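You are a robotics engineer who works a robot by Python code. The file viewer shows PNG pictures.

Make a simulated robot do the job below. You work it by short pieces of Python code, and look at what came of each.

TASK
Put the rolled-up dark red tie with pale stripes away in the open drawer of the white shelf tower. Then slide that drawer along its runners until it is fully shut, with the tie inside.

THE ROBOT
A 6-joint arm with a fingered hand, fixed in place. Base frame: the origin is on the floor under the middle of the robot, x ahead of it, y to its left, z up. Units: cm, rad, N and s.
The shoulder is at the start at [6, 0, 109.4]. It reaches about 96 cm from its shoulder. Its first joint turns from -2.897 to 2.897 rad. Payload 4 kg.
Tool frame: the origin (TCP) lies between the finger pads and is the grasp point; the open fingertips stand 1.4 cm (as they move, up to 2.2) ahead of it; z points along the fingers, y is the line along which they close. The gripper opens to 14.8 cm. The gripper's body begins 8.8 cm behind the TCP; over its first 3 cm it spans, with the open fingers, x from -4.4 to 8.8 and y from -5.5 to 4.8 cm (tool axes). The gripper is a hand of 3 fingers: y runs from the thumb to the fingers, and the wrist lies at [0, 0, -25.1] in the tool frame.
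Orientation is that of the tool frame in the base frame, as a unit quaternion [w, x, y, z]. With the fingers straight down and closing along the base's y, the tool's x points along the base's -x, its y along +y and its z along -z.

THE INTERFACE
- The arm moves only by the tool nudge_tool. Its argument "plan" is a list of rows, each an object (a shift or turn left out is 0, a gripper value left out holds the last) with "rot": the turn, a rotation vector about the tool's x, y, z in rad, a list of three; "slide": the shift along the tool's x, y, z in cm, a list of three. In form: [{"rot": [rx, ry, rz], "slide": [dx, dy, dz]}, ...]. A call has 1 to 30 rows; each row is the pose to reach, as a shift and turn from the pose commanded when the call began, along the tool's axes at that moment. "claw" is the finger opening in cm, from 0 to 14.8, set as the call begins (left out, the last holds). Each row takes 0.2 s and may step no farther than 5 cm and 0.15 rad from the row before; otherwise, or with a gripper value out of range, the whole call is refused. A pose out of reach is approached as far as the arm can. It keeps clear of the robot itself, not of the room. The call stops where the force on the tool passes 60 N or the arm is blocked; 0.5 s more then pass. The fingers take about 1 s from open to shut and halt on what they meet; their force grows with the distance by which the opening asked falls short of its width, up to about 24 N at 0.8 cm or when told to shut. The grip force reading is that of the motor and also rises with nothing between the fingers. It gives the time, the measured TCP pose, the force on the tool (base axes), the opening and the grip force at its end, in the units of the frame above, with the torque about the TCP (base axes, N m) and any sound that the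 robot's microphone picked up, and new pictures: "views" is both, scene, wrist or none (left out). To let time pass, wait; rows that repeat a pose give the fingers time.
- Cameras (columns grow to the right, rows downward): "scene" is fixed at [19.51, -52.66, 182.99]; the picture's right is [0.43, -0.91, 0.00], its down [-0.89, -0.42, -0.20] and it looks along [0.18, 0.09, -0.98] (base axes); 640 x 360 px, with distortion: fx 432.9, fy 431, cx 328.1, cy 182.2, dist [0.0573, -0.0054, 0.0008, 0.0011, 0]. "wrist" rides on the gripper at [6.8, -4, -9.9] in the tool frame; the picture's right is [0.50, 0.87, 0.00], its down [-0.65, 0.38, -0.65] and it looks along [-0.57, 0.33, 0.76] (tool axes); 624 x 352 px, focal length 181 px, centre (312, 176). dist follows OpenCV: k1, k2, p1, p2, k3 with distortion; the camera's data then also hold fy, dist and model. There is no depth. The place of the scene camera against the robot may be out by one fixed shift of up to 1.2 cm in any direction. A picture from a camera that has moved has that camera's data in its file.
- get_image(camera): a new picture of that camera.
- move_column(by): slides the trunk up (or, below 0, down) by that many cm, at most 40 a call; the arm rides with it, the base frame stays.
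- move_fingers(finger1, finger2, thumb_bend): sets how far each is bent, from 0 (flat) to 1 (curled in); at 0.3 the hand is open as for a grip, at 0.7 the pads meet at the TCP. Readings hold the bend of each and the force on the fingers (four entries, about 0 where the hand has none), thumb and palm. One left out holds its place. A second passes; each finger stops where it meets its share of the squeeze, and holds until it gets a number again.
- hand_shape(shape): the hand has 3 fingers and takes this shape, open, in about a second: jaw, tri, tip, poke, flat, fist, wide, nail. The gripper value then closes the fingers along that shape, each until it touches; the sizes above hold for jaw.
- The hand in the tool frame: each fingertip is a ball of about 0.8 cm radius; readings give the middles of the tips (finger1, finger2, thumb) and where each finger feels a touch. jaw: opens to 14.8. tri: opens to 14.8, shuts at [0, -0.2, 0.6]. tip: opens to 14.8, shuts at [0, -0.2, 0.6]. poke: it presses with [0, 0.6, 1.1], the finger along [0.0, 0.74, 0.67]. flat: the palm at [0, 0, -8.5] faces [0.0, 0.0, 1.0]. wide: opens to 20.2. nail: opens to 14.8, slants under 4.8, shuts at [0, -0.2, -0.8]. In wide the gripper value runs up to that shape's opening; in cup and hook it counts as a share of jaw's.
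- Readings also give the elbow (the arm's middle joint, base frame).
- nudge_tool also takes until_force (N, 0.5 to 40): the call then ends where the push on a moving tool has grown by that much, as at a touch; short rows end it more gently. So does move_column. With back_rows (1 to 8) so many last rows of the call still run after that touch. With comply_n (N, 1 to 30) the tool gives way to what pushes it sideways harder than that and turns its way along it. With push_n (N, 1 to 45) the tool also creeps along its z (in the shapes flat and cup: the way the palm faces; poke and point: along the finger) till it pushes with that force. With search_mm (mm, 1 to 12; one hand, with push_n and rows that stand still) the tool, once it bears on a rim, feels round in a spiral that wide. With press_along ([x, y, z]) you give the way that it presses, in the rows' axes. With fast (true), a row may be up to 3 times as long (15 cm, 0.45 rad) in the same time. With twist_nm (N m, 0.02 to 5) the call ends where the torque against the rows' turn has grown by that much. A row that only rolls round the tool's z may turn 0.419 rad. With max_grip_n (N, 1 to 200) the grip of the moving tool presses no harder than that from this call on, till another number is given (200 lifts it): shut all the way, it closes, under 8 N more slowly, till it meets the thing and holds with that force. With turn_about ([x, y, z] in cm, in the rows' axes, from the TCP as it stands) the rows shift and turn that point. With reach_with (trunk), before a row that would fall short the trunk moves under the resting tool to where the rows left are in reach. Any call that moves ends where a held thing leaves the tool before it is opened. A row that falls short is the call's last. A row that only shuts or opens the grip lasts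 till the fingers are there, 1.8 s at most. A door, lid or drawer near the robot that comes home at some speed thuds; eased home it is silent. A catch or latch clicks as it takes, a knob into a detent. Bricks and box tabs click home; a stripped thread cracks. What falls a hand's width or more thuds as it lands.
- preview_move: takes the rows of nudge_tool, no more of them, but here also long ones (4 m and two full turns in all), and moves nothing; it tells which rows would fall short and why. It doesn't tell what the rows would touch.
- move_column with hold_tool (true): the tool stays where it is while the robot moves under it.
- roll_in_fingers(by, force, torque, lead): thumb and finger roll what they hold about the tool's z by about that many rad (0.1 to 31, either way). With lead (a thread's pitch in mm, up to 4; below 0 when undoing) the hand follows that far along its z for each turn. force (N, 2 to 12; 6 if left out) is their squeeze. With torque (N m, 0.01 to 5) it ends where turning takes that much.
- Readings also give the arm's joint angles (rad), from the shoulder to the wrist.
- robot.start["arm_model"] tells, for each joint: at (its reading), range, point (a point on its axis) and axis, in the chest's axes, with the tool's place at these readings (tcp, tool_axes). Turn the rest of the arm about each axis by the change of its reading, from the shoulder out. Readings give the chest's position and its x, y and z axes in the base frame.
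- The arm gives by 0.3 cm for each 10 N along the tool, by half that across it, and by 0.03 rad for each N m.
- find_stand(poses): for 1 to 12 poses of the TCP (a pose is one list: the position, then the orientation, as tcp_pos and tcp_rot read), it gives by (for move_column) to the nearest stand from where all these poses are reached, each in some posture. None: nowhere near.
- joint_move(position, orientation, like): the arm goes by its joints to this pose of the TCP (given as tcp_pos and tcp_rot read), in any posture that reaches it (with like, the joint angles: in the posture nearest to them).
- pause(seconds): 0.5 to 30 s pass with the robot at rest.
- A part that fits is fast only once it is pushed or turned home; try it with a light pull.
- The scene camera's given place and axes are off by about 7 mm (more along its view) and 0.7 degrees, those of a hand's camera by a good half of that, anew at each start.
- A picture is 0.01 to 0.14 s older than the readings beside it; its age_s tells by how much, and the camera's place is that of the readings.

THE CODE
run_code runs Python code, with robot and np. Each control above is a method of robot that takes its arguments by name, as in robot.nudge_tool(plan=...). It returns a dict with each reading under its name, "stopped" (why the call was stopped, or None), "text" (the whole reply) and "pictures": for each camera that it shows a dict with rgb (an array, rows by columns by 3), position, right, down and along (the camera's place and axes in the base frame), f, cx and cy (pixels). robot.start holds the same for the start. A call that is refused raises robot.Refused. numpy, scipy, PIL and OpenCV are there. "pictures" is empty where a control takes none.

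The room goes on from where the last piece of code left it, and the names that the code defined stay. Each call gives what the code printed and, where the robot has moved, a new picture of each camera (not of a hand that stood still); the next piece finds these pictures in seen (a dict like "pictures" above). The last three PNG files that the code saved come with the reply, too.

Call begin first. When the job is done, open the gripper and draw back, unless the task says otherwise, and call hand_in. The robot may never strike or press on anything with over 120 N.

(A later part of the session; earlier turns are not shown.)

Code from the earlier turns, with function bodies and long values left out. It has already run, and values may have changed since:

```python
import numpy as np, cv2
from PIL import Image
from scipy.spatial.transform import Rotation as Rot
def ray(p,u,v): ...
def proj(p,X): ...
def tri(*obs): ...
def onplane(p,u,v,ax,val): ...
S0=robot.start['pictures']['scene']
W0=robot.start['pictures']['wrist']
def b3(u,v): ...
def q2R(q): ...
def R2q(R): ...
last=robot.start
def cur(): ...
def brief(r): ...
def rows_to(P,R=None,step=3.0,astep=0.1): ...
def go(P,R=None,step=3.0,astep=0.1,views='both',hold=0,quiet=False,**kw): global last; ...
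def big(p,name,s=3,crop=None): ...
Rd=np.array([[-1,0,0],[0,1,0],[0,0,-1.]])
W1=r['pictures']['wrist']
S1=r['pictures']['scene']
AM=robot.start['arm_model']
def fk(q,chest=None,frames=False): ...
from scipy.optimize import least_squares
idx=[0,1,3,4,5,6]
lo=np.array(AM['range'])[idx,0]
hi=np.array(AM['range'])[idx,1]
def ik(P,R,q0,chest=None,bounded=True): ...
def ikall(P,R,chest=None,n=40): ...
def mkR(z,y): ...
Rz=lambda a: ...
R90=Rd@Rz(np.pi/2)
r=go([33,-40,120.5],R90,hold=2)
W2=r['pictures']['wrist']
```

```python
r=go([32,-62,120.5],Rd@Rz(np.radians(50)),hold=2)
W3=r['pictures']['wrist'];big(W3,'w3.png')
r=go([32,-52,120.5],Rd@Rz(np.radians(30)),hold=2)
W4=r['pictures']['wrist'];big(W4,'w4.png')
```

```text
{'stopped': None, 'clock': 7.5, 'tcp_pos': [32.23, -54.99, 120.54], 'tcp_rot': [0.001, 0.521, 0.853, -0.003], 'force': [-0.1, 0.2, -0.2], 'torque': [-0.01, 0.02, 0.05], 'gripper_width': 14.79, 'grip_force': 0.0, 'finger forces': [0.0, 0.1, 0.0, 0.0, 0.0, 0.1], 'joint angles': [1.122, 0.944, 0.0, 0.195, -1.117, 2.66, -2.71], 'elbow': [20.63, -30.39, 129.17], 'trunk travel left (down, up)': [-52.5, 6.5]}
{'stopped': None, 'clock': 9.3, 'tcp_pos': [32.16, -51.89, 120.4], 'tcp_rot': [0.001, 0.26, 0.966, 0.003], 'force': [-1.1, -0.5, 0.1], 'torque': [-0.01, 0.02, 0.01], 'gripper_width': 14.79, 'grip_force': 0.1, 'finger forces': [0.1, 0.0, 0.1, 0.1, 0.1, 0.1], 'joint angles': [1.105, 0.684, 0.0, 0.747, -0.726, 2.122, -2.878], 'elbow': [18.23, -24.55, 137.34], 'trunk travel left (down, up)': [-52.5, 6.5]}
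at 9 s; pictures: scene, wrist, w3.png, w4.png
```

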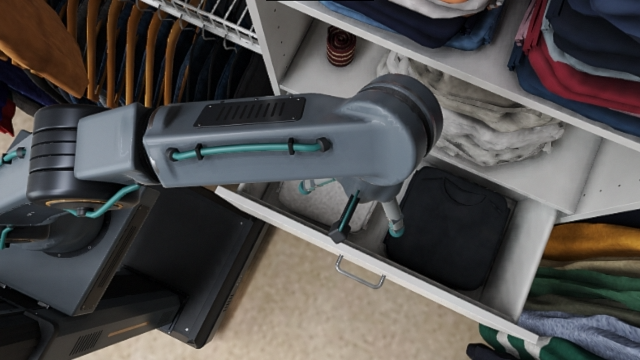

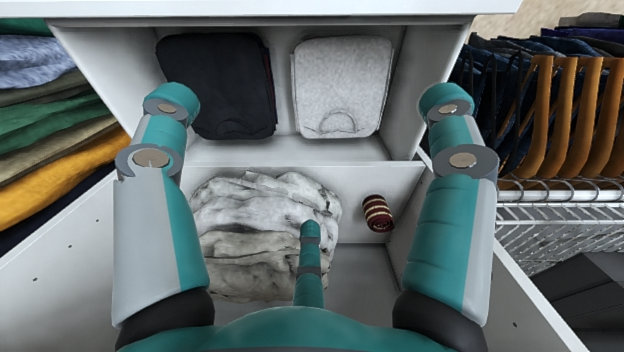

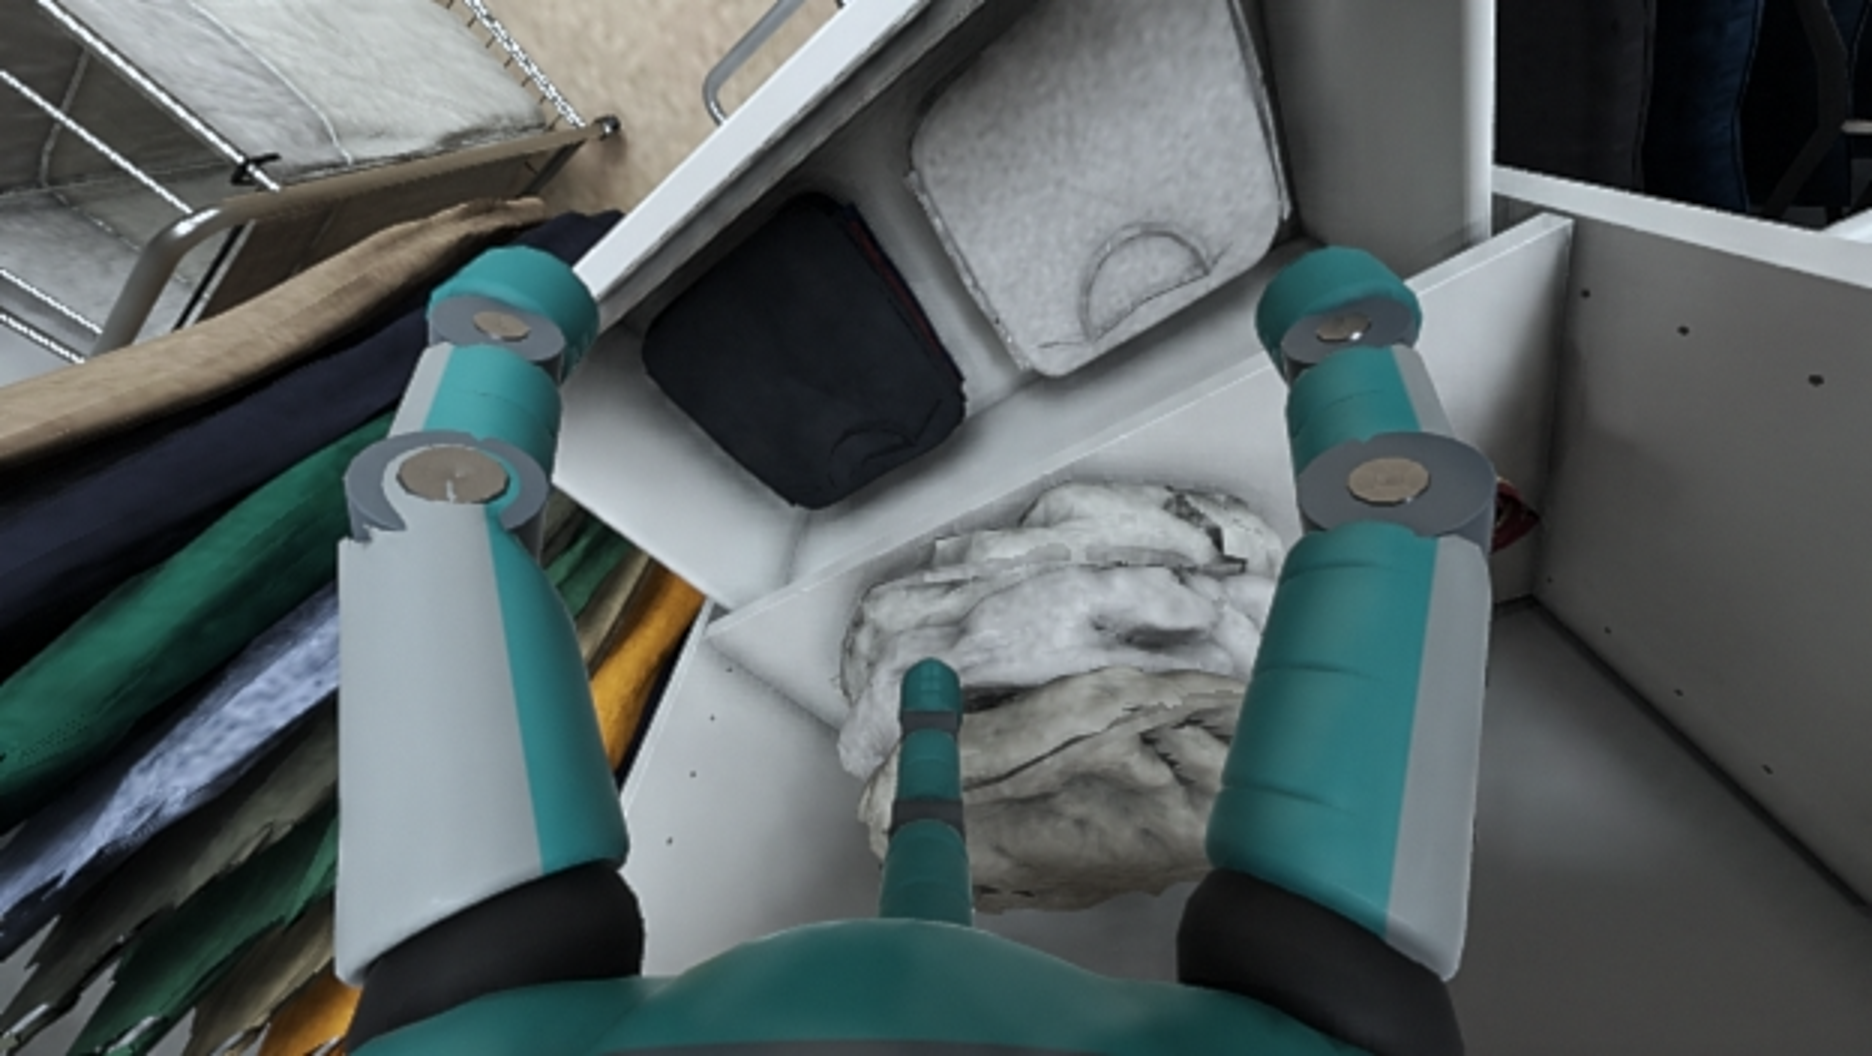

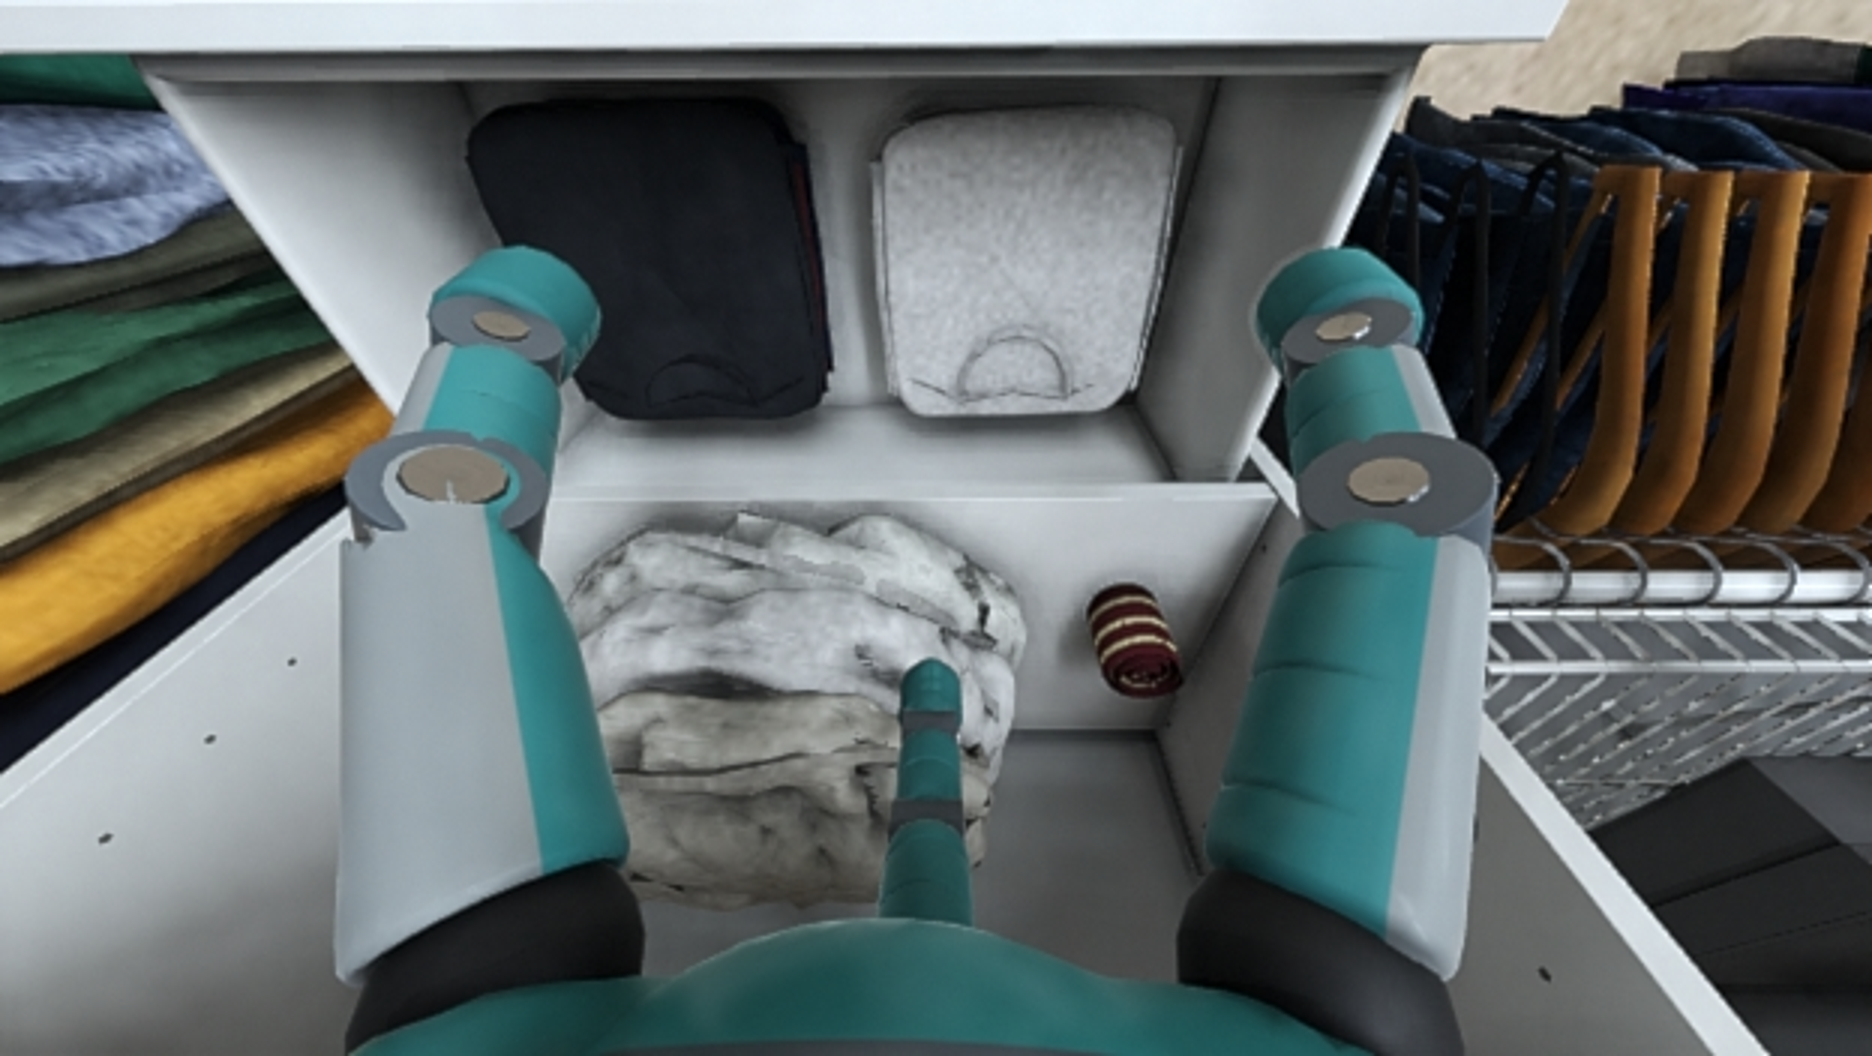

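```python
def T(name,*obs):
    X,e=tri(*[(p,*b3(u,v)) for p,u,v in obs]);print(name,X,e);return X
T('tie top',(W0,722,598),(W1,775,622),(W4,1146,672))
T('tie top+S',(W0,722,598),(W1,775,622),(W4,1146,672),(S0,1023,115))
T('shelf FL top',(W0,920,474),(W1,962,497),(W2,1335,190),(W3,1573,220),(W4,1278,498))
T('shelf FR top',(W2,828,738),(W3,708,638),(S0,1720,643))
T('shelf BL',(W0,768,697),(W1,803,708),(W2,1640,475),(W3,1533,595),(W4,1157,731))
T('front top L inner',(W0,1208,106),(W1,1258,157),(W4,1547,39))
T('front top L inner+S',(W0,1208,106),(W1,1258,157),(W4,1547,39),(S0,655,558))
T('front top L outer+S',(W0,1237,70),(W1,1289,124),(S0,645,575))
T('front top R outer+S',(W2,589,684),(S0,1608,1030))
T('front top R inner+S',(W2,603,689),(S0,1616,1010))
T('collar L',(W0,800,308),(W1,838,333),(W2,1098,305),(W3,1208,272),(W4,1066,398))
T('collar R',(W0,675,245),(W1,722,275),(W2,1025,402),(W3,1090,342),(W4,960,401))
T('collar L+S',(W0,800,308),(W1,838,333),(W2,1098,305),(W3,1208,272),(W4,1066,398),(S0,995,393))
T('dark collar R',(W3,832,478),(W4,650,402),(S0,1462,587))
T('dark collar L',(W1,455,142),(W3,912,443),(W4,750,402),(S0,1333,533))
T('floor back left',(W0,878,372),(W1,910,390),(W2,1197,205),(W4,1132,402))
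T('floor front left',(W0,1045,68),(W1,1080,100),(W4,1220,78))
T('side top front left',(W0,1130,75),(W1,1180,130),(W4,1415,70))
```

```text
tie top [ 56.74 -37.18 108.04] [0.16, 0.14, 0.03]
tie top+S [ 60.3  -36.33 105.63] [0.83, 0.43, 0.71, 0.76]
shelf FL top [ 46.9  -28.65 100.95] [0.18, 0.39, 0.34, 0.12, 0.13]
shelf FR top [ 48.17 -90.41  99.33] [0.81, 0.37, 1.15]
shelf BL [ 78.05 -28.72 100.96] [0.36, 0.35, 0.47, 0.15, 0.14]
front top L inner [ 23.77 -27.39 100.97] [0.04, 0.19, 0.22]
front top L inner+S [ 24.14 -27.4  101.46] [0.29, 0.34, 0.6, 1.16]
front top L outer+S [ 23.31 -28.47 104.68] [0.24, 0.61, 0.82]
front top R outer+S [ 23.3  -91.08 100.13] [0.83, 0.83]
front top R inner+S [ 24.6  -91.11 100.22] [0.79, 0.79]
collar L [ 47.22 -40.19  85.62] [0.25, 0.24, 0.22, 0.03, 0.09]
collar R [ 47.2  -49.84  86.12] [0.15, 0.12, 0.11, 0.14, 0.16]
collar L+S [ 48.05 -40.    84.49] [0.63, 0.5, 0.28, 0.26, 0.26, 1.56]
dark collar R [ 50.05 -79.8   81.11] [1.34, 0.43, 1.68]
dark collar L [ 48.99 -68.76  84.  ] [0.41, 0.61, 0.75, 1.69]
floor back left [ 52.37 -31.02  77.51] [0.26, 0.34, 0.31, 0.4]
floor front left [ 25.06 -31.53  80.24] [0.25, 0.13, 0.19]
side top front left [ 24.55 -30.42  98.61] [0.13, 0.14, 0.01]
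at 9 s; pictures: none, as the robot has not moved
```

```python
Ry=lambda a:Rot.from_rotvec([0,a,0]).as_matrix()
def Rt(tilt,roll=30,yaw=0): return Rz(np.radians(yaw))@Ry(-np.radians(tilt))@Rd@Rz(np.radians(roll))
print(Rt(30))
qn=last['joint angles']
for ch in (109.27,99.27,89.27):
  for P,t in [((56.7,-37.2,104.5),25),((56.7,-37.2,104.5),35),((40,-37.2,112),35),((36,-42,112),0),((36,-42,90),0),((36,-55,84),0)]:
    print(ch,P,t,ikall(P,Rt(t),np.array([0.07,.1,ch]),n=8))
```

```text
[[-0.75  0.43  0.5 ]
 [ 0.5   0.87  0.  ]
 [-0.43  0.25 -0.87]]
109.27 (56.7, -37.2, 104.5) 25 [array([ 0.75,  0.62,  0.  ,  1.47, -2.48, -0.91,  1.32]), array([ 0.75,  0.61,  0.  ,  1.47,  0.18,  0.91, -2.3 ])]
109.27 (56.7, -37.2, 104.5) 35 [array([ 0.8 ,  0.58,  0.  ,  1.62, -2.19, -0.74,  0.93]), array([ 0.8 ,  0.58,  0.  ,  1.62,  0.57,  0.74, -2.59])]
109.27 (40, -37.2, 112) 35 [array([ 1.09,  0.26,  0.  ,  1.88, -2.13, -0.98,  0.8 ]), array([ 1.09,  0.26,  0.  ,  1.88,  0.49,  0.98, -2.87])]
109.27 (36, -42, 112) 0 [array([ 0.95,  0.46,  0.  ,  1.41, -2.7 , -1.51,  1.58]), array([ 0.95,  0.46,  0.  ,  1.41, -0.44,  1.51, -2.44])]
109.27 (36, -42, 90) 0 [array([ 0.95,  0.72,  0.  ,  1.72, -0.21,  0.82, -2.21])]
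109.27 (36, -55, 84) 0 [array([ 1.07,  1.05,  0.  ,  1.19, -2.86, -1.06,  1.3 ]), array([ 1.07,  1.05,  0.  ,  1.19, -0.28,  1.05, -2.4 ])]
99.27 (56.7, -37.2, 104.5) 25 [array([ 0.75,  0.55,  0.  ,  1.26, -2.47, -1.21,  1.55]), array([ 0.75,  0.54,  0.  ,  1.26,  0.01,  1.21, -2.26])]
99.27 (56.7, -37.2, 104.5) 35 [array([ 0.8 ,  0.48,  0.  ,  1.44, -2.3 , -0.99,  1.25]), array([ 0.8 ,  0.48,  0.  ,  1.44,  0.31,  0.99, -2.42])]
99.27 (40, -37.2, 112) 35 [array([ 1.09,  0.19,  0.  ,  1.65, -2.17, -1.27,  1.12]), array([ 1.09,  0.19,  0.  ,  1.65,  0.26,  1.27, -2.72])]
99.27 (36, -42, 112) 0 [array([ 0.95,  0.45,  0.  ,  1.11, -2.52, -1.93,  1.77]), array([ 0.95,  0.45,  0.  ,  1.11, -0.62,  1.93, -2.62])]
99.27 (36, -42, 90) 0 [array([ 0.95,  0.57,  0.  ,  1.63, -2.84, -1.1 ,  1.44]), array([ 0.95,  0.57,  0.  ,  1.63, -0.3 ,  1.1 , -2.3 ])]
99.27 (36, -55, 84) 0 [array([ 1.07,  0.92,  0.  ,  1.14, -2.78, -1.28,  1.38]), array([ 1.07,  0.91,  0.  ,  1.14, -0.36,  1.28, -2.48])]
89.27 (56.7, -37.2, 104.5) 25 [array([ 0.75,  0.56,  0.  ,  0.91, -2.36, -1.61,  1.8 ]), array([ 0.75,  0.56,  0.  ,  0.92, -0.18,  1.61, -2.3 ])]
89.27 (56.7, -37.2, 104.5) 35 [array([ 0.8 ,  0.46,  0.  ,  1.16, -2.3 , -1.32,  1.54]), array([ 0.8 ,  0.46,  0.  ,  1.16,  0.11,  1.31, -2.34])]
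89.27 (40, -37.2, 112) 35 [array([ 1.09,  0.19,  0.  ,  1.32, -2.11, -1.61,  1.44]), array([ 1.09,  0.19,  0.  ,  1.32,  0.07,  1.61, -2.66])]
89.27 (36, -42, 112) 0 []
89.27 (36, -42, 90) 0 [array([ 0.95,  0.47,  0.  ,  1.46, -2.73, -1.43,  1.55]), array([ 0.95,  0.47,  0.  ,  1.46, -0.41,  1.43, -2.41])]
89.27 (36, -55, 84) 0 [array([ 1.07,  0.83,  0.  ,  0.98, -2.67, -1.58,  1.49]), array([ 1.07,  0.83,  0.  ,  0.98, -0.47,  1.58, -2.59])]
at 9 s; pictures: none, as the robot has not moved
```

```python
r=go([33,-45,120],Rt(15),hold=1,views='none')
last=robot.move_column(by=-6);brief(last)
r=go([37,-42,114],Rt(35),hold=2)
W5=r['pictures']['wrist'];big(W5,'w5.png');S5=r['pictures']['scene'];big(S5,'s5.png')
```

```text
{'stopped': None, 'clock': 10.5, 'tcp_pos': [32.77, -44.85, 120.14], 'tcp_rot': [0.126, 0.259, 0.957, 0.032], 'force': [0.2, 0.0, 0.3], 'torque': [0.03, 0.01, 0.0], 'gripper_width': 14.79, 'grip_force': 0.0, 'finger forces': [0.1, 0.0, 0.1, 0.0, 0.1, 0.0], 'joint angles': [1.141, 0.368, 0.0, 1.328, -0.232, 1.593, -2.7], 'elbow': [13.45, -16.13, 144.39], 'trunk travel left (down, up)': [-52.5, 6.5]}
{'stopped': None, 'clock': 11.8, 'tcp_pos': [32.92, -44.67, 114.25], 'tcp_rot': [0.126, 0.259, 0.957, 0.032], 'force': [0.4, -0.3, -0.4], 'torque': [-0.02, -0.01, 0.02], 'gripper_width': 14.79, 'grip_force': 0.1, 'finger forces': [0.0, 0.0, 0.0, 0.1, 0.1, 0.1], 'joint angles': [1.141, 0.367, 0.0, 1.328, -0.234, 1.597, -2.702], 'elbow': [13.21, -16.33, 138.7], 'trunk travel left (down, up)': [-46.5, 12.5]}
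{'stopped': None, 'clock': 13.7, 'tcp_pos': [36.98, -42.14, 114.01], 'tcp_rot': [0.292, 0.246, 0.921, 0.076], 'force': [-1.3, 0.5, 0.0], 'torque': [0.01, 0.01, -0.01], 'gripper_width': 14.79, 'grip_force': 0.0, 'finger forces': [0.1, 0.0, 0.0, 0.0, 0.1, 0.0], 'joint angles': [1.196, 0.274, 0.0, 1.597, 0.274, 1.306, -2.855], 'elbow': [11.15, -13.28, 139.83], 'trunk travel left (down, up)': [-46.5, 12.5]}
at 14 s; pictures: scene, wrist, w5.png, s5.png
```

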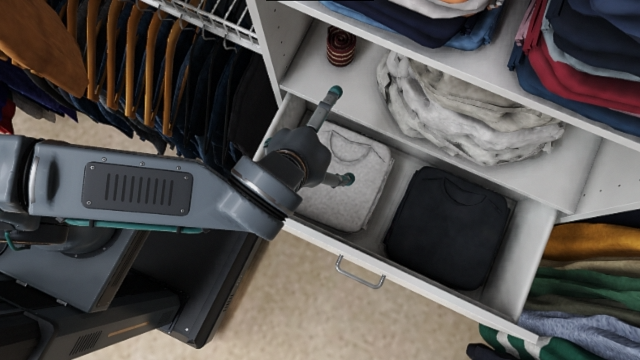

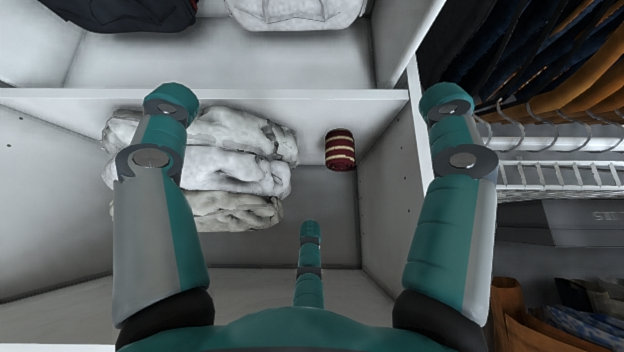

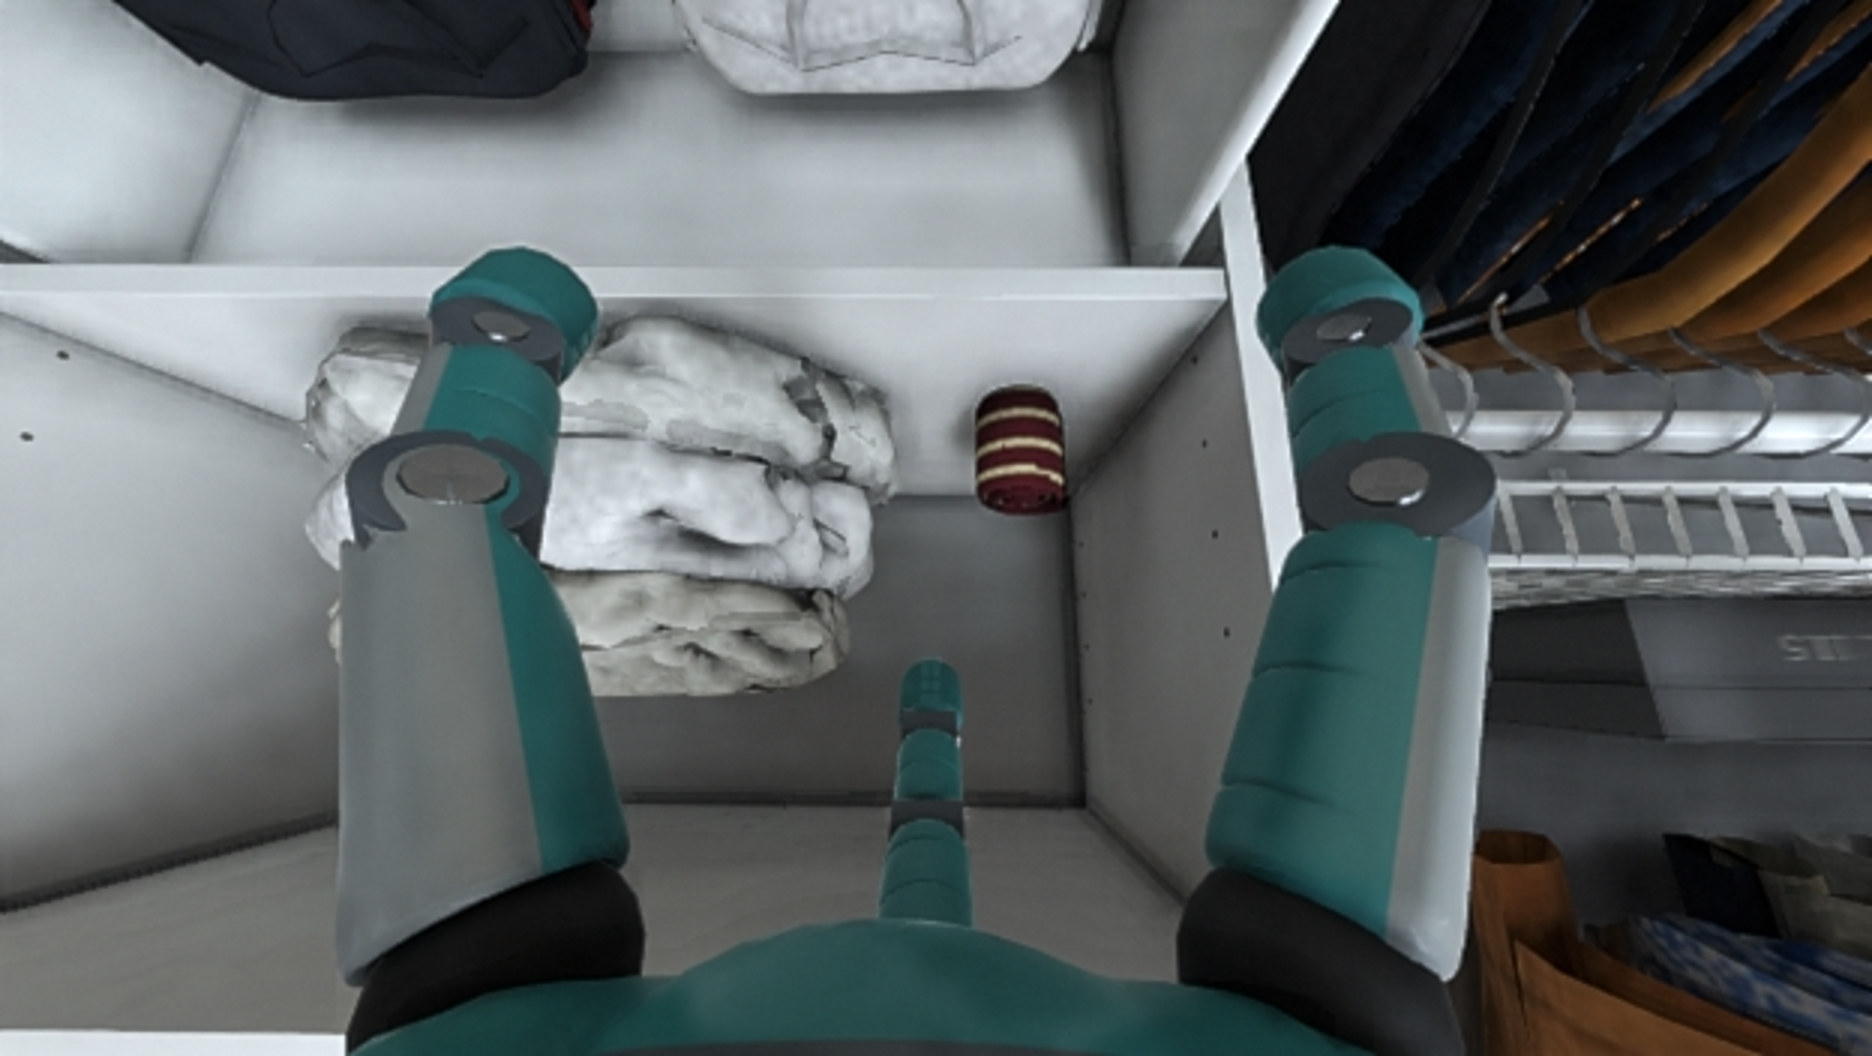

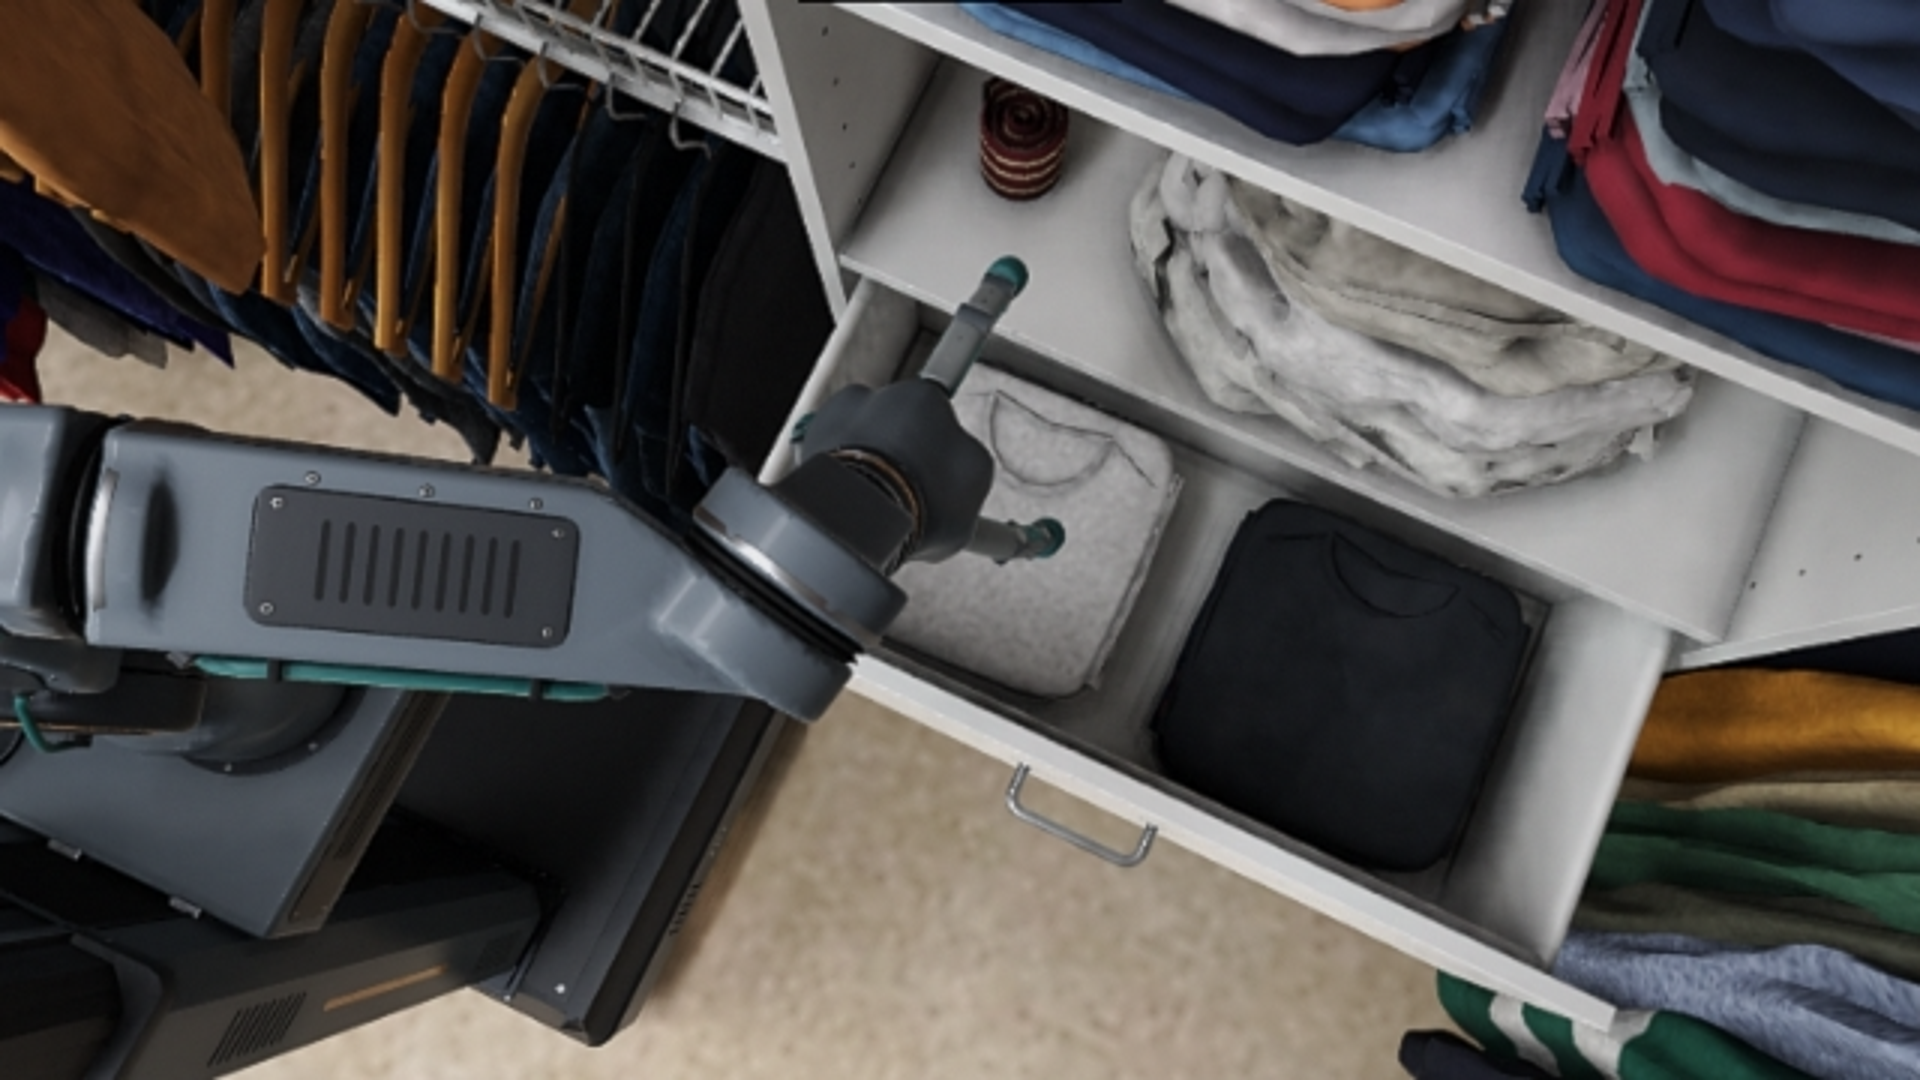

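```python
OBS={
'tie':[(W0,722,598),(W1,775,622),(W4,1146,672),(W5,1022,494),(S0,1023,117)],
'FL':[(W0,920,474),(W1,962,497),(W2,1335,190),(W3,1573,220),(W4,1278,498),(W5,1225,298),(S0,840,255)],
'FR':[(W2,828,738),(W3,708,638),(S0,1720,643)],
'BL':[(W0,768,697),(W1,803,708),(W2,1640,475),(W3,1533,595),(W4,1157,731),(W5,1070,496)],
'dLi':[(W0,1208,106),(W1,1258,157),(W4,1547,39),(S0,655,558)],
'dLo':[(W0,1237,70),(W1,1289,124),(S0,645,575)],
'dRo':[(W2,589,684),(S0,1608,1030)],
'dRi':[(W2,603,689),(S0,1616,1010)],
'cL':[(W0,800,308),(W1,838,333),(W2,1098,305),(W3,1208,272),(W4,1066,398),(W5,975,63),(S0,995,393)],
'cR':[(W0,675,245),(W1,722,275),(W2,1025,402),(W3,1090,342),(W4,960,401),(W5,803,69),(S0,1113,440)],
'dcL':[(W1,455,142),(W3,912,443),(W4,750,402),(W5,482,75),(S0,1333,533)],
'dcR':[(W3,832,478),(W4,650,402),(W5,305,74),(S0,1462,587)],
'fbl':[(W0,878,372),(W1,910,390),(W2,1197,205),(W4,1132,402),(W5,1112,52)],
'hR1':[(W4,292,661),(W5,63,355),(W3,712,718),(W2,850,807),(S0,1802,572)],
'hR2':[(W4,210,738),(W5,27,436),(W3,693,774),(W2,844,859),(S0,1858,556)],
'hL1':[(W5,1195,359),(W3,1586,293),(W2,1397,240),(W4,1264,549),(S0,860,202)],
'hL2':[(W5,1204,443),(W3,1683,330),(W2,1471,270),(S0,853,165)],
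'hL3':[(W5,1215,534),(W3,1816,380),(W2,1576,313),(S0,846,127)],
}
def corr(p,x):
    q=dict(p);B=np.stack([p['right'],p['down'],p['along']],1)
    d=x[6:12] if 'dist' in p else x[:6]
    B2=B@Rot.from_rotvec(d[3:]).as_matrix()
    q['position']=p['position']+B@d[:3];q['right'],q['down'],q['along']=B2.T
    return q
def tipw(P,q,t): return np.array(P)+q2R(q)@np.array(t)
KN=[(tipw([36.98,-42.14,114.01],[0.292,0.246,0.921,0.076],[-7.12,4.11,.58]),1008,274),(tipw([36.98,-42.14,114.01],[0.292,0.246,0.921,0.076],[0,-8.22,.55]),1047,537),
(tipw([35.16,-34.11,120.5],[0,.001,1,-.001],[7.11,4.01,.62]),650,443),(tipw([35.16,-34.11,120.5],[0,.001,1,-.001],[0,-8.22,.55]),941,416),
(tipw([34.84,-37.61,120.5],[.001,.004,1,-.003],[7.11,4.01,.62]),707,477),(tipw([34.84,-37.61,120.5],[.001,.004,1,-.003],[0,-8.22,.55]),1001,451)]
names=list(OBS)
X0=np.array([tri(*[(p,*b3(u,v)) for p,u,v in OBS[n]])[0] for n in names])
def res(x):
    out=[x[:3]/.3,x[3:6]/.006,x[6:9]/.8,x[9:12]/.01]
    for i,n in enumerate(names):
        for p,u,v in OBS[n]:
            out.append((proj(corr(p,x),x[12+3*i:15+3*i])[0]-b3(u,v))/.8)
    for X,u,v in KN: out.append((proj(corr(S0,x),X)[0]-b3(u,v))/1.5)
    return np.concatenate(out)
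s=least_squares(res,np.r_[np.zeros(12),X0.ravel()],loss='soft_l1')
CX=s.x[:12];print(CX[:3],CX[3:6]*57.3,CX[6:9],CX[9:]*57.3,np.sqrt(np.mean(s.fun**2)))
for i,n in enumerate(names):print(n,s.x[12+3*i:15+3*i])
C=lambda p:corr(p,CX)
print('KN',s.fun[-12:]*1.5)
print('upper shelf underside front',onplane(C(W5),*b3(200,1032),0,47))
print('upper shelf S',[onplane(C(S0),*b3(u,v),0,47) for u,v in [(900,32),(900,5),(1900,447),(1900,418)]])
print('upper back',onplane(C(W5),*b3(1085,805),0,78))
```

```text
[0.53 0.51 0.03] [ 0.22 -0.45 -0.63] [-0.51 -0.27 -0.33] [-1.19  0.21 -0.23] 5.623691729309792
tie [ 58.49 -36.55 107.06]
FL [ 47.31 -28.38 100.71]
FR [ 48.15 -90.79  99.43]
BL [ 79.11 -28.3  100.4 ]
dLi [ 23.85 -26.92 100.7 ]
dLo [ 22.45 -26.83 100.54]
dRo [ 22.83 -92.22 100.04]
dRi [ 24.14 -92.23 100.12]
cL [ 47.39 -40.23  85.86]
cR [ 47.69 -49.9   85.96]
dcL [ 48.41 -68.37  85.58]
dcR [ 48.47 -78.6   85.48]
fbl [ 52.42 -30.91  77.68]
hR1 [ 52.08 -90.76 105.84]
hR2 [ 52.1  -90.64 110.88]
hL1 [ 50.98 -28.28 101.75]
hL2 [ 51.1  -28.26 106.5 ]
hL3 [ 51.14 -28.26 111.34]
KN [ 0.05  1.91 -1.08 -2.11  2.34 -0.79 -1.09  0.87  2.96 -0.8  -1.25  0.85]
upper shelf underside front [ 47.   -66.77 130.45]
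upper shelf S [array([ 47.  , -35.25, 132.04]), array([ 47.  , -35.38, 134.07]), array([ 47.  , -78.93, 132.85]), array([ 47.  , -77.51, 134.83])]
upper back [ 78.   -28.54 129.61]
at 14 s; pictures: none, as the robot has not moved
```

```python
nm={id(W0):'W0',id(W1):'W1',id(W2):'W2',id(W3):'W3',id(W4):'W4',id(W5):'W5',id(S0):'S'}
def show(x):
  for i,n in enumerate(names):
    print(n,x[12+3*i:15+3*i],' '.join(nm[id(p)]+str(np.round(proj(corr(p,x),x[12+3*i:15+3*i])[0]-b3(u,v),1)) for p,u,v in OBS[n]))
show(s.x)
for w in (W0,W1,W2,W3,W4,W5): print(w['position'],w['age_s'])
```

```text
tie [ 58.49 -36.55 107.06] W0[0.2 0.5] W1[ 0.3 -0.9] W4[-1.7  0. ] W5[-0.1  0.5] S[-0.3 -0.1]
FL [ 47.31 -28.38 100.71] W0[-0.3  0.1] W1[0.8 0.2] W2[-0.7 -0.8] W3[-0.   0.4] W4[-1.2  0.4] W5[0.1 0.3] S[-0.5  0.1]
FR [ 48.15 -90.79  99.43] W2[0.6 0.7] W3[-0.5 -0.9] S[-0.  -0.2]
BL [ 79.11 -28.3  100.4 ] W0[-0.3 -0. ] W1[ 0.2 -0.3] W2[-0.2 -0.7] W3[0.4 0.6] W4[-1.2  0.3] W5[0.2 0.1]
dLi [ 23.85 -26.92 100.7 ] W0[ 0.5 -0.1] W1[ 1.8 -0.6] W4[-0.6  0.7] S[ 0.1 -1. ]
dLo [ 22.45 -26.83 100.54] W0[-0.5  0.2] W1[ 0.3 -0.5] S[-0.2 -0.3]
dRo [ 22.83 -92.22 100.04] W2[0. 0.] S[-0.  0.]
dRi [ 24.14 -92.23 100.12] W2[-0.1 -0.1] S[ 0.1 -0.1]
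cL [ 47.39 -40.23  85.86] W0[-0.8  0.1] W1[ 0.4 -0.3] W2[-0.2  0. ] W3[0.6 0.2] W4[-0.3 -0. ] W5[ 0.3 -0.2] S[ 0.1 -0.1]
cR [ 47.69 -49.9   85.96] W0[-0.2  0.3] W1[ 0.3 -0.3] W2[1.  0.1] W3[0.9 0.2] W4[-1.  0.] W5[-0.8 -0.2] S[-1.   0.1]
dcL [ 48.41 -68.37  85.58] W1[ 0.2 -1. ] W3[1.  1.3] W4[1.7 1.1] W5[-0.2 -0.3] S[0.3 0.1]
dcR [ 48.47 -78.6   85.48] W3[0.8 4.5] W4[-1.9  1. ] W5[ 0.3 -0.5] S[-0.6  0.8]
fbl [ 52.42 -30.91  77.68] W0[ 1.3 -0.3] W1[ 1.5 -0.6] W2[0.2 0.2] W4[-0.1  1.1] W5[-0.7  0.1]
hR1 [ 52.08 -90.76 105.84] W4[ 22.8 -21.6] W5[-5.  22.9] W3[ 1.4 -0.1] W2[ 1.3 -0.3] S[ 0.6 -0.2]
hR2 [ 52.1  -90.64 110.88] W4[ 28.5 -26.6] W5[-5.6 25.4] W3[1.3 0.3] W2[ 1.3 -0.4] S[ 0.6 -0.2]
hL1 [ 50.98 -28.28 101.75] W5[-0.1  0.5] W3[0.2 0.3] W2[-0.3 -1.6] W4[-0.7 -0.2] S[-0.1 -0. ]
hL2 [ 51.1  -28.26 106.5 ] W5[-0.4  0.3] W3[-0.   0.5] W2[ 0.1 -1.6] S[0.2 0.6]
hL3 [ 51.14 -28.26 111.34] W5[-0.8  0.3] W3[0.  0.5] W2[-0.  -2.2] S[0.  0.3]
[ 28.35 -38.21 130.47] 0.026
[ 28.   -41.47 130.37] 0.025
[ 28.95 -33.45 130.22] 0.044
[ 25.5  -50.73 130.46] 0.045
[ 24.05 -51.94 130.22] 0.038
[ 24.74 -42.22 117.44] 0.043
at 14 s; pictures: none, as the robot has not moved
```

```python
OBS['hR1']=[(W5,27,436),(W3,712,718),(W2,850,807),(S0,1802,572)]
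OBS['hR2']=[(W4,292,661),(W3,693,774),(W2,844,859),(S0,1858,556)]
OBS['hR1']=[(W4,292,661),(W5,27,436),(W3,712,718),(W2,850,807),(S0,1802,572)][1:]
for n,cands in [('hR1',[(W4,292,661),(W4,210,738),(W4,105,837),(W5,63,355),(W5,27,436)])]:
    for h in ('hR1','hR2'):
        X=s.x[12+3*names.index(h):15+3*names.index(h)]
        print(h,proj(C(W4),X)*3,proj(C(W5),X)*3)
OBS['hR1']=[(W4,210,738),(W5,27,436),(W3,712,718),(W2,850,807),(S0,1802,572)]
OBS['hR2']=[(W4,105,837),(W3,693,774),(W2,844,859),(S0,1858,556)]
OBS['dcR']=OBS['dcR'][1:]
s=least_squares(res,s.x,loss='soft_l1')
CX=s.x[:12];print(CX[:3],CX[3:6]*57.3,CX[6:9],CX[9:]*57.3,np.sqrt(np.mean(s.fun**2)))
show(s.x)
print('upper shelf underside front',onplane(C(W5),*b3(200,1032),0,47.4))
print('upper shelf S',[onplane(C(S0),*b3(u,v),0,47.4) for u,v in [(900,32),(900,5),(1900,447),(1900,418)]])
print('upper back',onplane(C(W5),*b3(1085,805),0,79))
def cyl(c,r,z0,z1):
    a=np.linspace(0,2*np.pi,40)
    return [np.stack([c[0]+r*np.cos(a),c[1]+r*np.sin(a),0*a+z],1) for z in (z0,z1)]
def overlay(p,curves,center,half=30,s=8):
    u,v=proj(p,center)[0];u0=int(u-half);v0=int(v-half)
    im=np.array(Image.fromarray(p['rgb']).crop((u0,v0,u0+2*half,v0+2*half)).resize((2*half*s,2*half*s),Image.BICUBIC))
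    for c in curves:
        q=(proj(p,c)-[u0,v0]+.5)*s-.5
        cv2.polylines(im,[q.astype(np.int32)],False,(0,255,0),1)
    return im
tie=s.x[12:15]
ims=[overlay(C(p),cyl(tie,2.5,100.5,tie[2]),tie-[0,0,3]) for p in (W0,W4,W5,S0)]
Image.fromarray(np.hstack(ims)).save('o.png')
```

```text
hR1 [[359.53 595.11]] [[ 47.   422.61]]
hR2 [[294.6  657.08]] [[  9.31 511.25]]
[0.21 0.24 0.09] [-0.15 -0.27 -0.19] [-0.58  0.11  0.51] [-0.89  0.23  0.13] 9.380508694192638
tie [ 58.29 -36.8  107.19] W0[0.2 0.8] W1[ 0.5 -0.7] W4[-1.2 -0.5] W5[-0.1  0.9] S[-0.1 -0.1]
FL [ 47.34 -28.55 100.73] W0[-0.2  0.1] W1[0.9 0.1] W2[-0.2 -0.1] W3[-0.1  0.3] W4[-1.1 -0.1] W5[0.3 0.3] S[-0.5  0.2]
FR [ 47.55 -90.09  99.98] W2[0.5 0.7] W3[-0.3 -0.9] S[-0.  -0.1]
BL [ 79.05 -28.57 100.65] W0[-0.3  0.6] W1[0.2 0.2] W2[-0.2 -0.7] W3[ 0.3 -0. ] W4[-0.9 -0.1] W5[-0.1  0.2]
dLi [ 23.99 -27.01 100.67] W0[ 0.4 -0.1] W1[ 1.8 -0.6] W4[-0.5  1. ] S[ 0.  -0.4]
dLo [ 22.66 -27.04 100.85] W0[-0.5  0.3] W1[ 0.5 -0.2] S[-0.  0.]
dRo [ 22.66 -91.4  100.33] W2[0.1 0.1] S[-0.1  0.1]
dRi [ 23.95 -91.42 100.41] W2[-0.1 -0.1] S[ 0. -0.]
cL [ 47.42 -40.31  85.99] W0[-1.3  0.2] W1[ 0.1 -0.2] W2[ 0.2 -0.1] W3[ 0.9 -0.2] W4[-0.2 -0.3] W5[ 0.1 -0.1] S[0.4 0. ]
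cR [ 47.7  -49.9   86.04] W0[-0.7  0.6] W1[-0.  -0.1] W2[ 1.4 -0.2] W3[ 1.4 -0.3] W4[-0.6 -0.1] W5[-1.  -0.2] S[-0.6  0.1]
dcL [ 48.32 -68.11  85.64] W1[ 0.  -0.4] W3[1.9 0.5] W4[2.6 1.1] W5[-0.5 -0.5] S[ 0.3 -0.3]
dcR [ 48.48 -78.29  85.41] W4[-0.7  1.3] W5[ 0.1 -0.3] S[-0.3 -0. ]
fbl [ 52.37 -31.09  78.12] W0[ 0.8 -0.4] W1[ 1.1 -0.7] W2[ 0.4 -0. ] W4[0.  0.8] W5[-1.2  0.1]
hR1 [ 51.16 -89.94 106.6 ] W4[ 48.4 -45.7] W5[-0.5  0.5] W3[1.1 0.6] W2[0.6 0.4] S[0.4 0.4]
hR2 [ 50.61 -89.08 112.88] W4[ 56.2 -52.7] W3[-0.6  5.5] W2[-0.7  4.5] S[ 0.2 -0. ]
hL1 [ 50.96 -28.5  101.84] W5[-0.2  0.7] W3[0.1 0.2] W2[-0.1 -0.7] W4[-0.6 -0.7] S[ 0. -0.]
hL2 [ 51.05 -28.48 106.55] W5[-0.1  0.4] W3[-0.2  0.2] W2[ 0.2 -0.6] S[0.2 0.6]
hL3 [ 51.06 -28.49 111.39] W5[-0.3  0.5] W3[-0.1  0.3] W2[ 0.  -0.7] S[-0.1  0.2]
upper shelf underside front [ 47.4  -67.7  130.36]
upper shelf S [array([ 47.4 , -35.12, 130.77]), array([ 47.4 , -35.26, 132.81]), array([ 47.4 , -79.53, 130.95]), array([ 47.4 , -78.09, 132.98])]
upper back [ 79.   -28.63 130.03]
at 14 s; pictures: o.png
```

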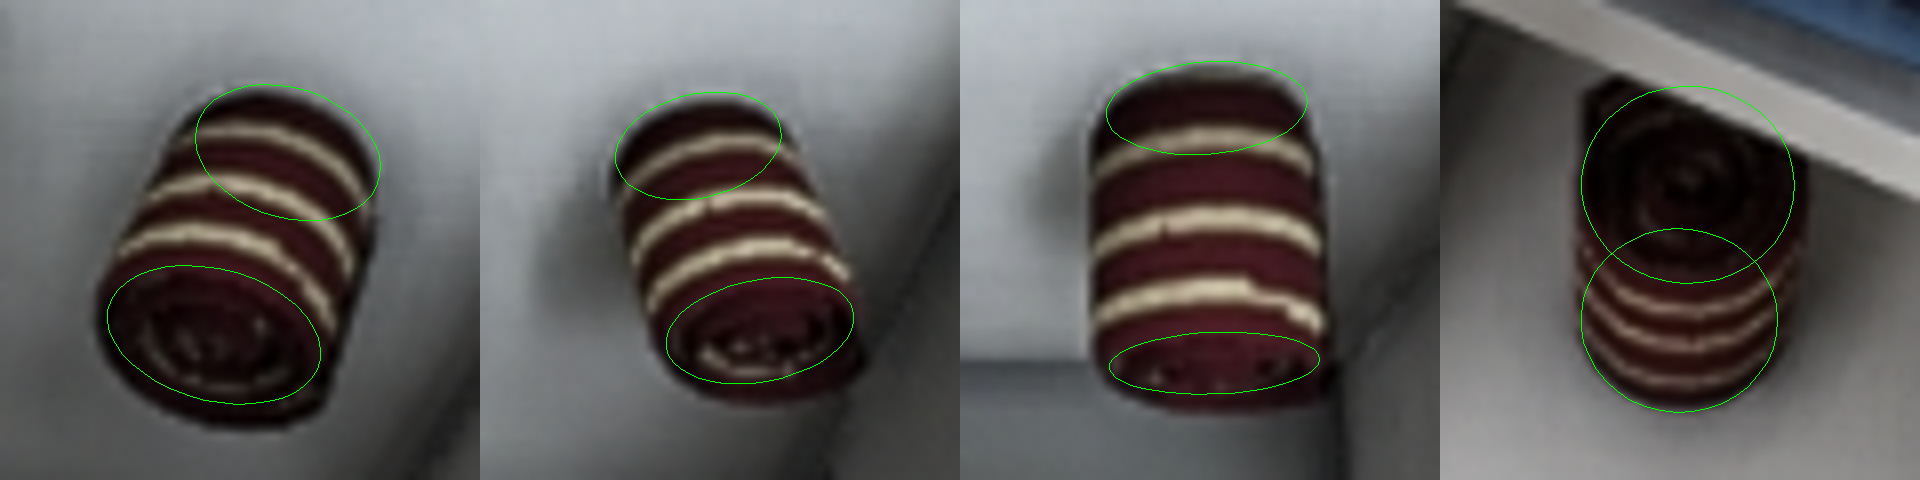

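```python
OBS['hR1']=[(W5,27,436),(W3,712,718),(W2,850,807),(S0,1802,572)]
OBS['hR2']=[(W4,292,661),(W3,693,774),(W2,844,859),(S0,1858,556)]
s=least_squares(res,s.x,loss='soft_l1')
CX=s.x[:12];print(CX[:3],CX[3:6]*57.3,CX[6:9],CX[9:]*57.3,np.sqrt(np.mean(s.fun**2)))
for i,n in enumerate(names):print(n,s.x[12+3*i:15+3*i],end='; ')
print()
tie=np.array([58.6,-36.9,107.7])
ims=[overlay(C(p),cyl(tie,2.8,100.9,tie[2]),tie-[0,0,3]) for p in (W0,W4,W5,S0)]
Image.fromarray(np.hstack(ims)).save('o.png')
P,R,pts=fk(last['joint angles'],frames=True)
im=np.array(Image.fromarray(S5['rgb']).resize((1920,1080),Image.BICUBIC))
for X in pts[3:]+[P]:
    q=proj(C(S5),X)[0]*3+1;cv2.circle(im,tuple(q.astype(int)),4,(0,255,0),-1)
w=pts[5];d=(w-S5['position'])@S5['along']
for rr in (5,6,7):cv2.circle(im,tuple((proj(C(S5),w)[0]*3+1).astype(int)),int(rr/d*432*3),(255,255,0),1)
Image.fromarray(im).save('o2.png')
for t in (40,45):
  for ch in (103.3,95.3):
    q,e=ik(np.array([58.6,-36.9,105.2]),Rt(t),last['joint angles'],np.array([.07,.1,ch]));P,R,pts=fk(q,np.array([.07,.1,ch]),True)
    print(t,ch,q,e,'elbow',pts[3],pts[4],'wrist',pts[5],'edge dist',np.hypot(pts[5][0]-47.4,pts[5][2]-130.3))
print('orange',[onplane(C(S5),*b3(255,280),2,z) for z in (110,120,130,140)],[onplane(C(W5),*b3(1520,835),0,x) for x in (30,40,50,60)])
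print('hanger tip',tri((C(W4),*b3(1630,168)),(C(S5),*b3(503,405))))
```

```text
[0.27 0.29 0.09] [-0.04 -0.4  -0.21] [-0.5   0.16  0.77] [-0.86  0.14  0.29] 0.7160395341537457
tie [ 58.21 -36.84 107.22]; FL [ 47.35 -28.56 100.71]; FR [ 47.32 -89.84 100.08]; BL [ 79.1  -28.62 100.55]; dLi [ 24.   -27.02 100.69]; dLo [ 22.69 -27.09 101.02]; dRo [ 22.57 -91.07 100.47]; dRi [ 23.85 -91.1  100.55]; cL [ 47.39 -40.33  85.95]; cR [ 47.62 -49.92  86.09]; dcL [ 48.11 -68.02  85.88]; dcR [ 48.23 -78.11  85.64]; fbl [ 52.38 -31.1   78.  ]; hR1 [ 50.92 -89.68 106.61]; hR2 [ 50.91 -89.64 111.46]; hL1 [ 50.97 -28.52 101.8 ]; hL2 [ 51.07 -28.5  106.53]; hL3 [ 51.08 -28.51 111.36]; 
40 103.3 [ 0.79  0.52  0.    1.54  0.56  0.83 -2.56] 3.2056212981693073e-12 elbow [ 21.91 -15.97 135.63] [ 29.33 -23.52 134.29] wrist [ 42.49 -36.89 124.41] edge dist 7.673254304782941
40 95.3 [ 0.79  0.46  0.    1.37  0.36  1.04 -2.42] 4.105867681331316e-11 elbow [ 20.67 -14.71 128.79] [ 28.11 -22.28 129.86] wrist [ 42.49 -36.89 124.41] edge dist 7.674429612854671
45 103.3 [ 0.82  0.5   0.    1.61  0.77  0.78 -2.75] 2.6431390420805644e-14 elbow [ 21.28 -16.04 135.89] [ 28.46 -23.68 133.93] wrist [ 40.88 -36.9  122.93] edge dist 9.843625213692505
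45 95.3 [ 0.82  0.44  0.    1.46  0.53  0.95 -2.54] 4.514656432113626e-14 elbow [ 19.8  -14.47 129.26] [ 27.1  -22.24 129.66] wrist [ 40.87 -36.89 122.93] edge dist 9.845176241965929
orange [array([ 28.4 ,  -1.54, 110.  ]), array([ 27.14,  -8.56, 120.  ]), array([ 25.88, -15.58, 130.  ]), array([ 24.62, -22.59, 140.  ])] [array([ 30.  , -37.04, 119.05]), array([ 40.  , -27.43, 121.68]), array([ 50.  , -17.82, 124.32]), array([ 60.  ,  -8.22, 126.95])]
hanger tip (array([29.97, -8.24, 89.66]), [0.16, 0.16])
at 14 s; pictures: o.png, o2.png
```

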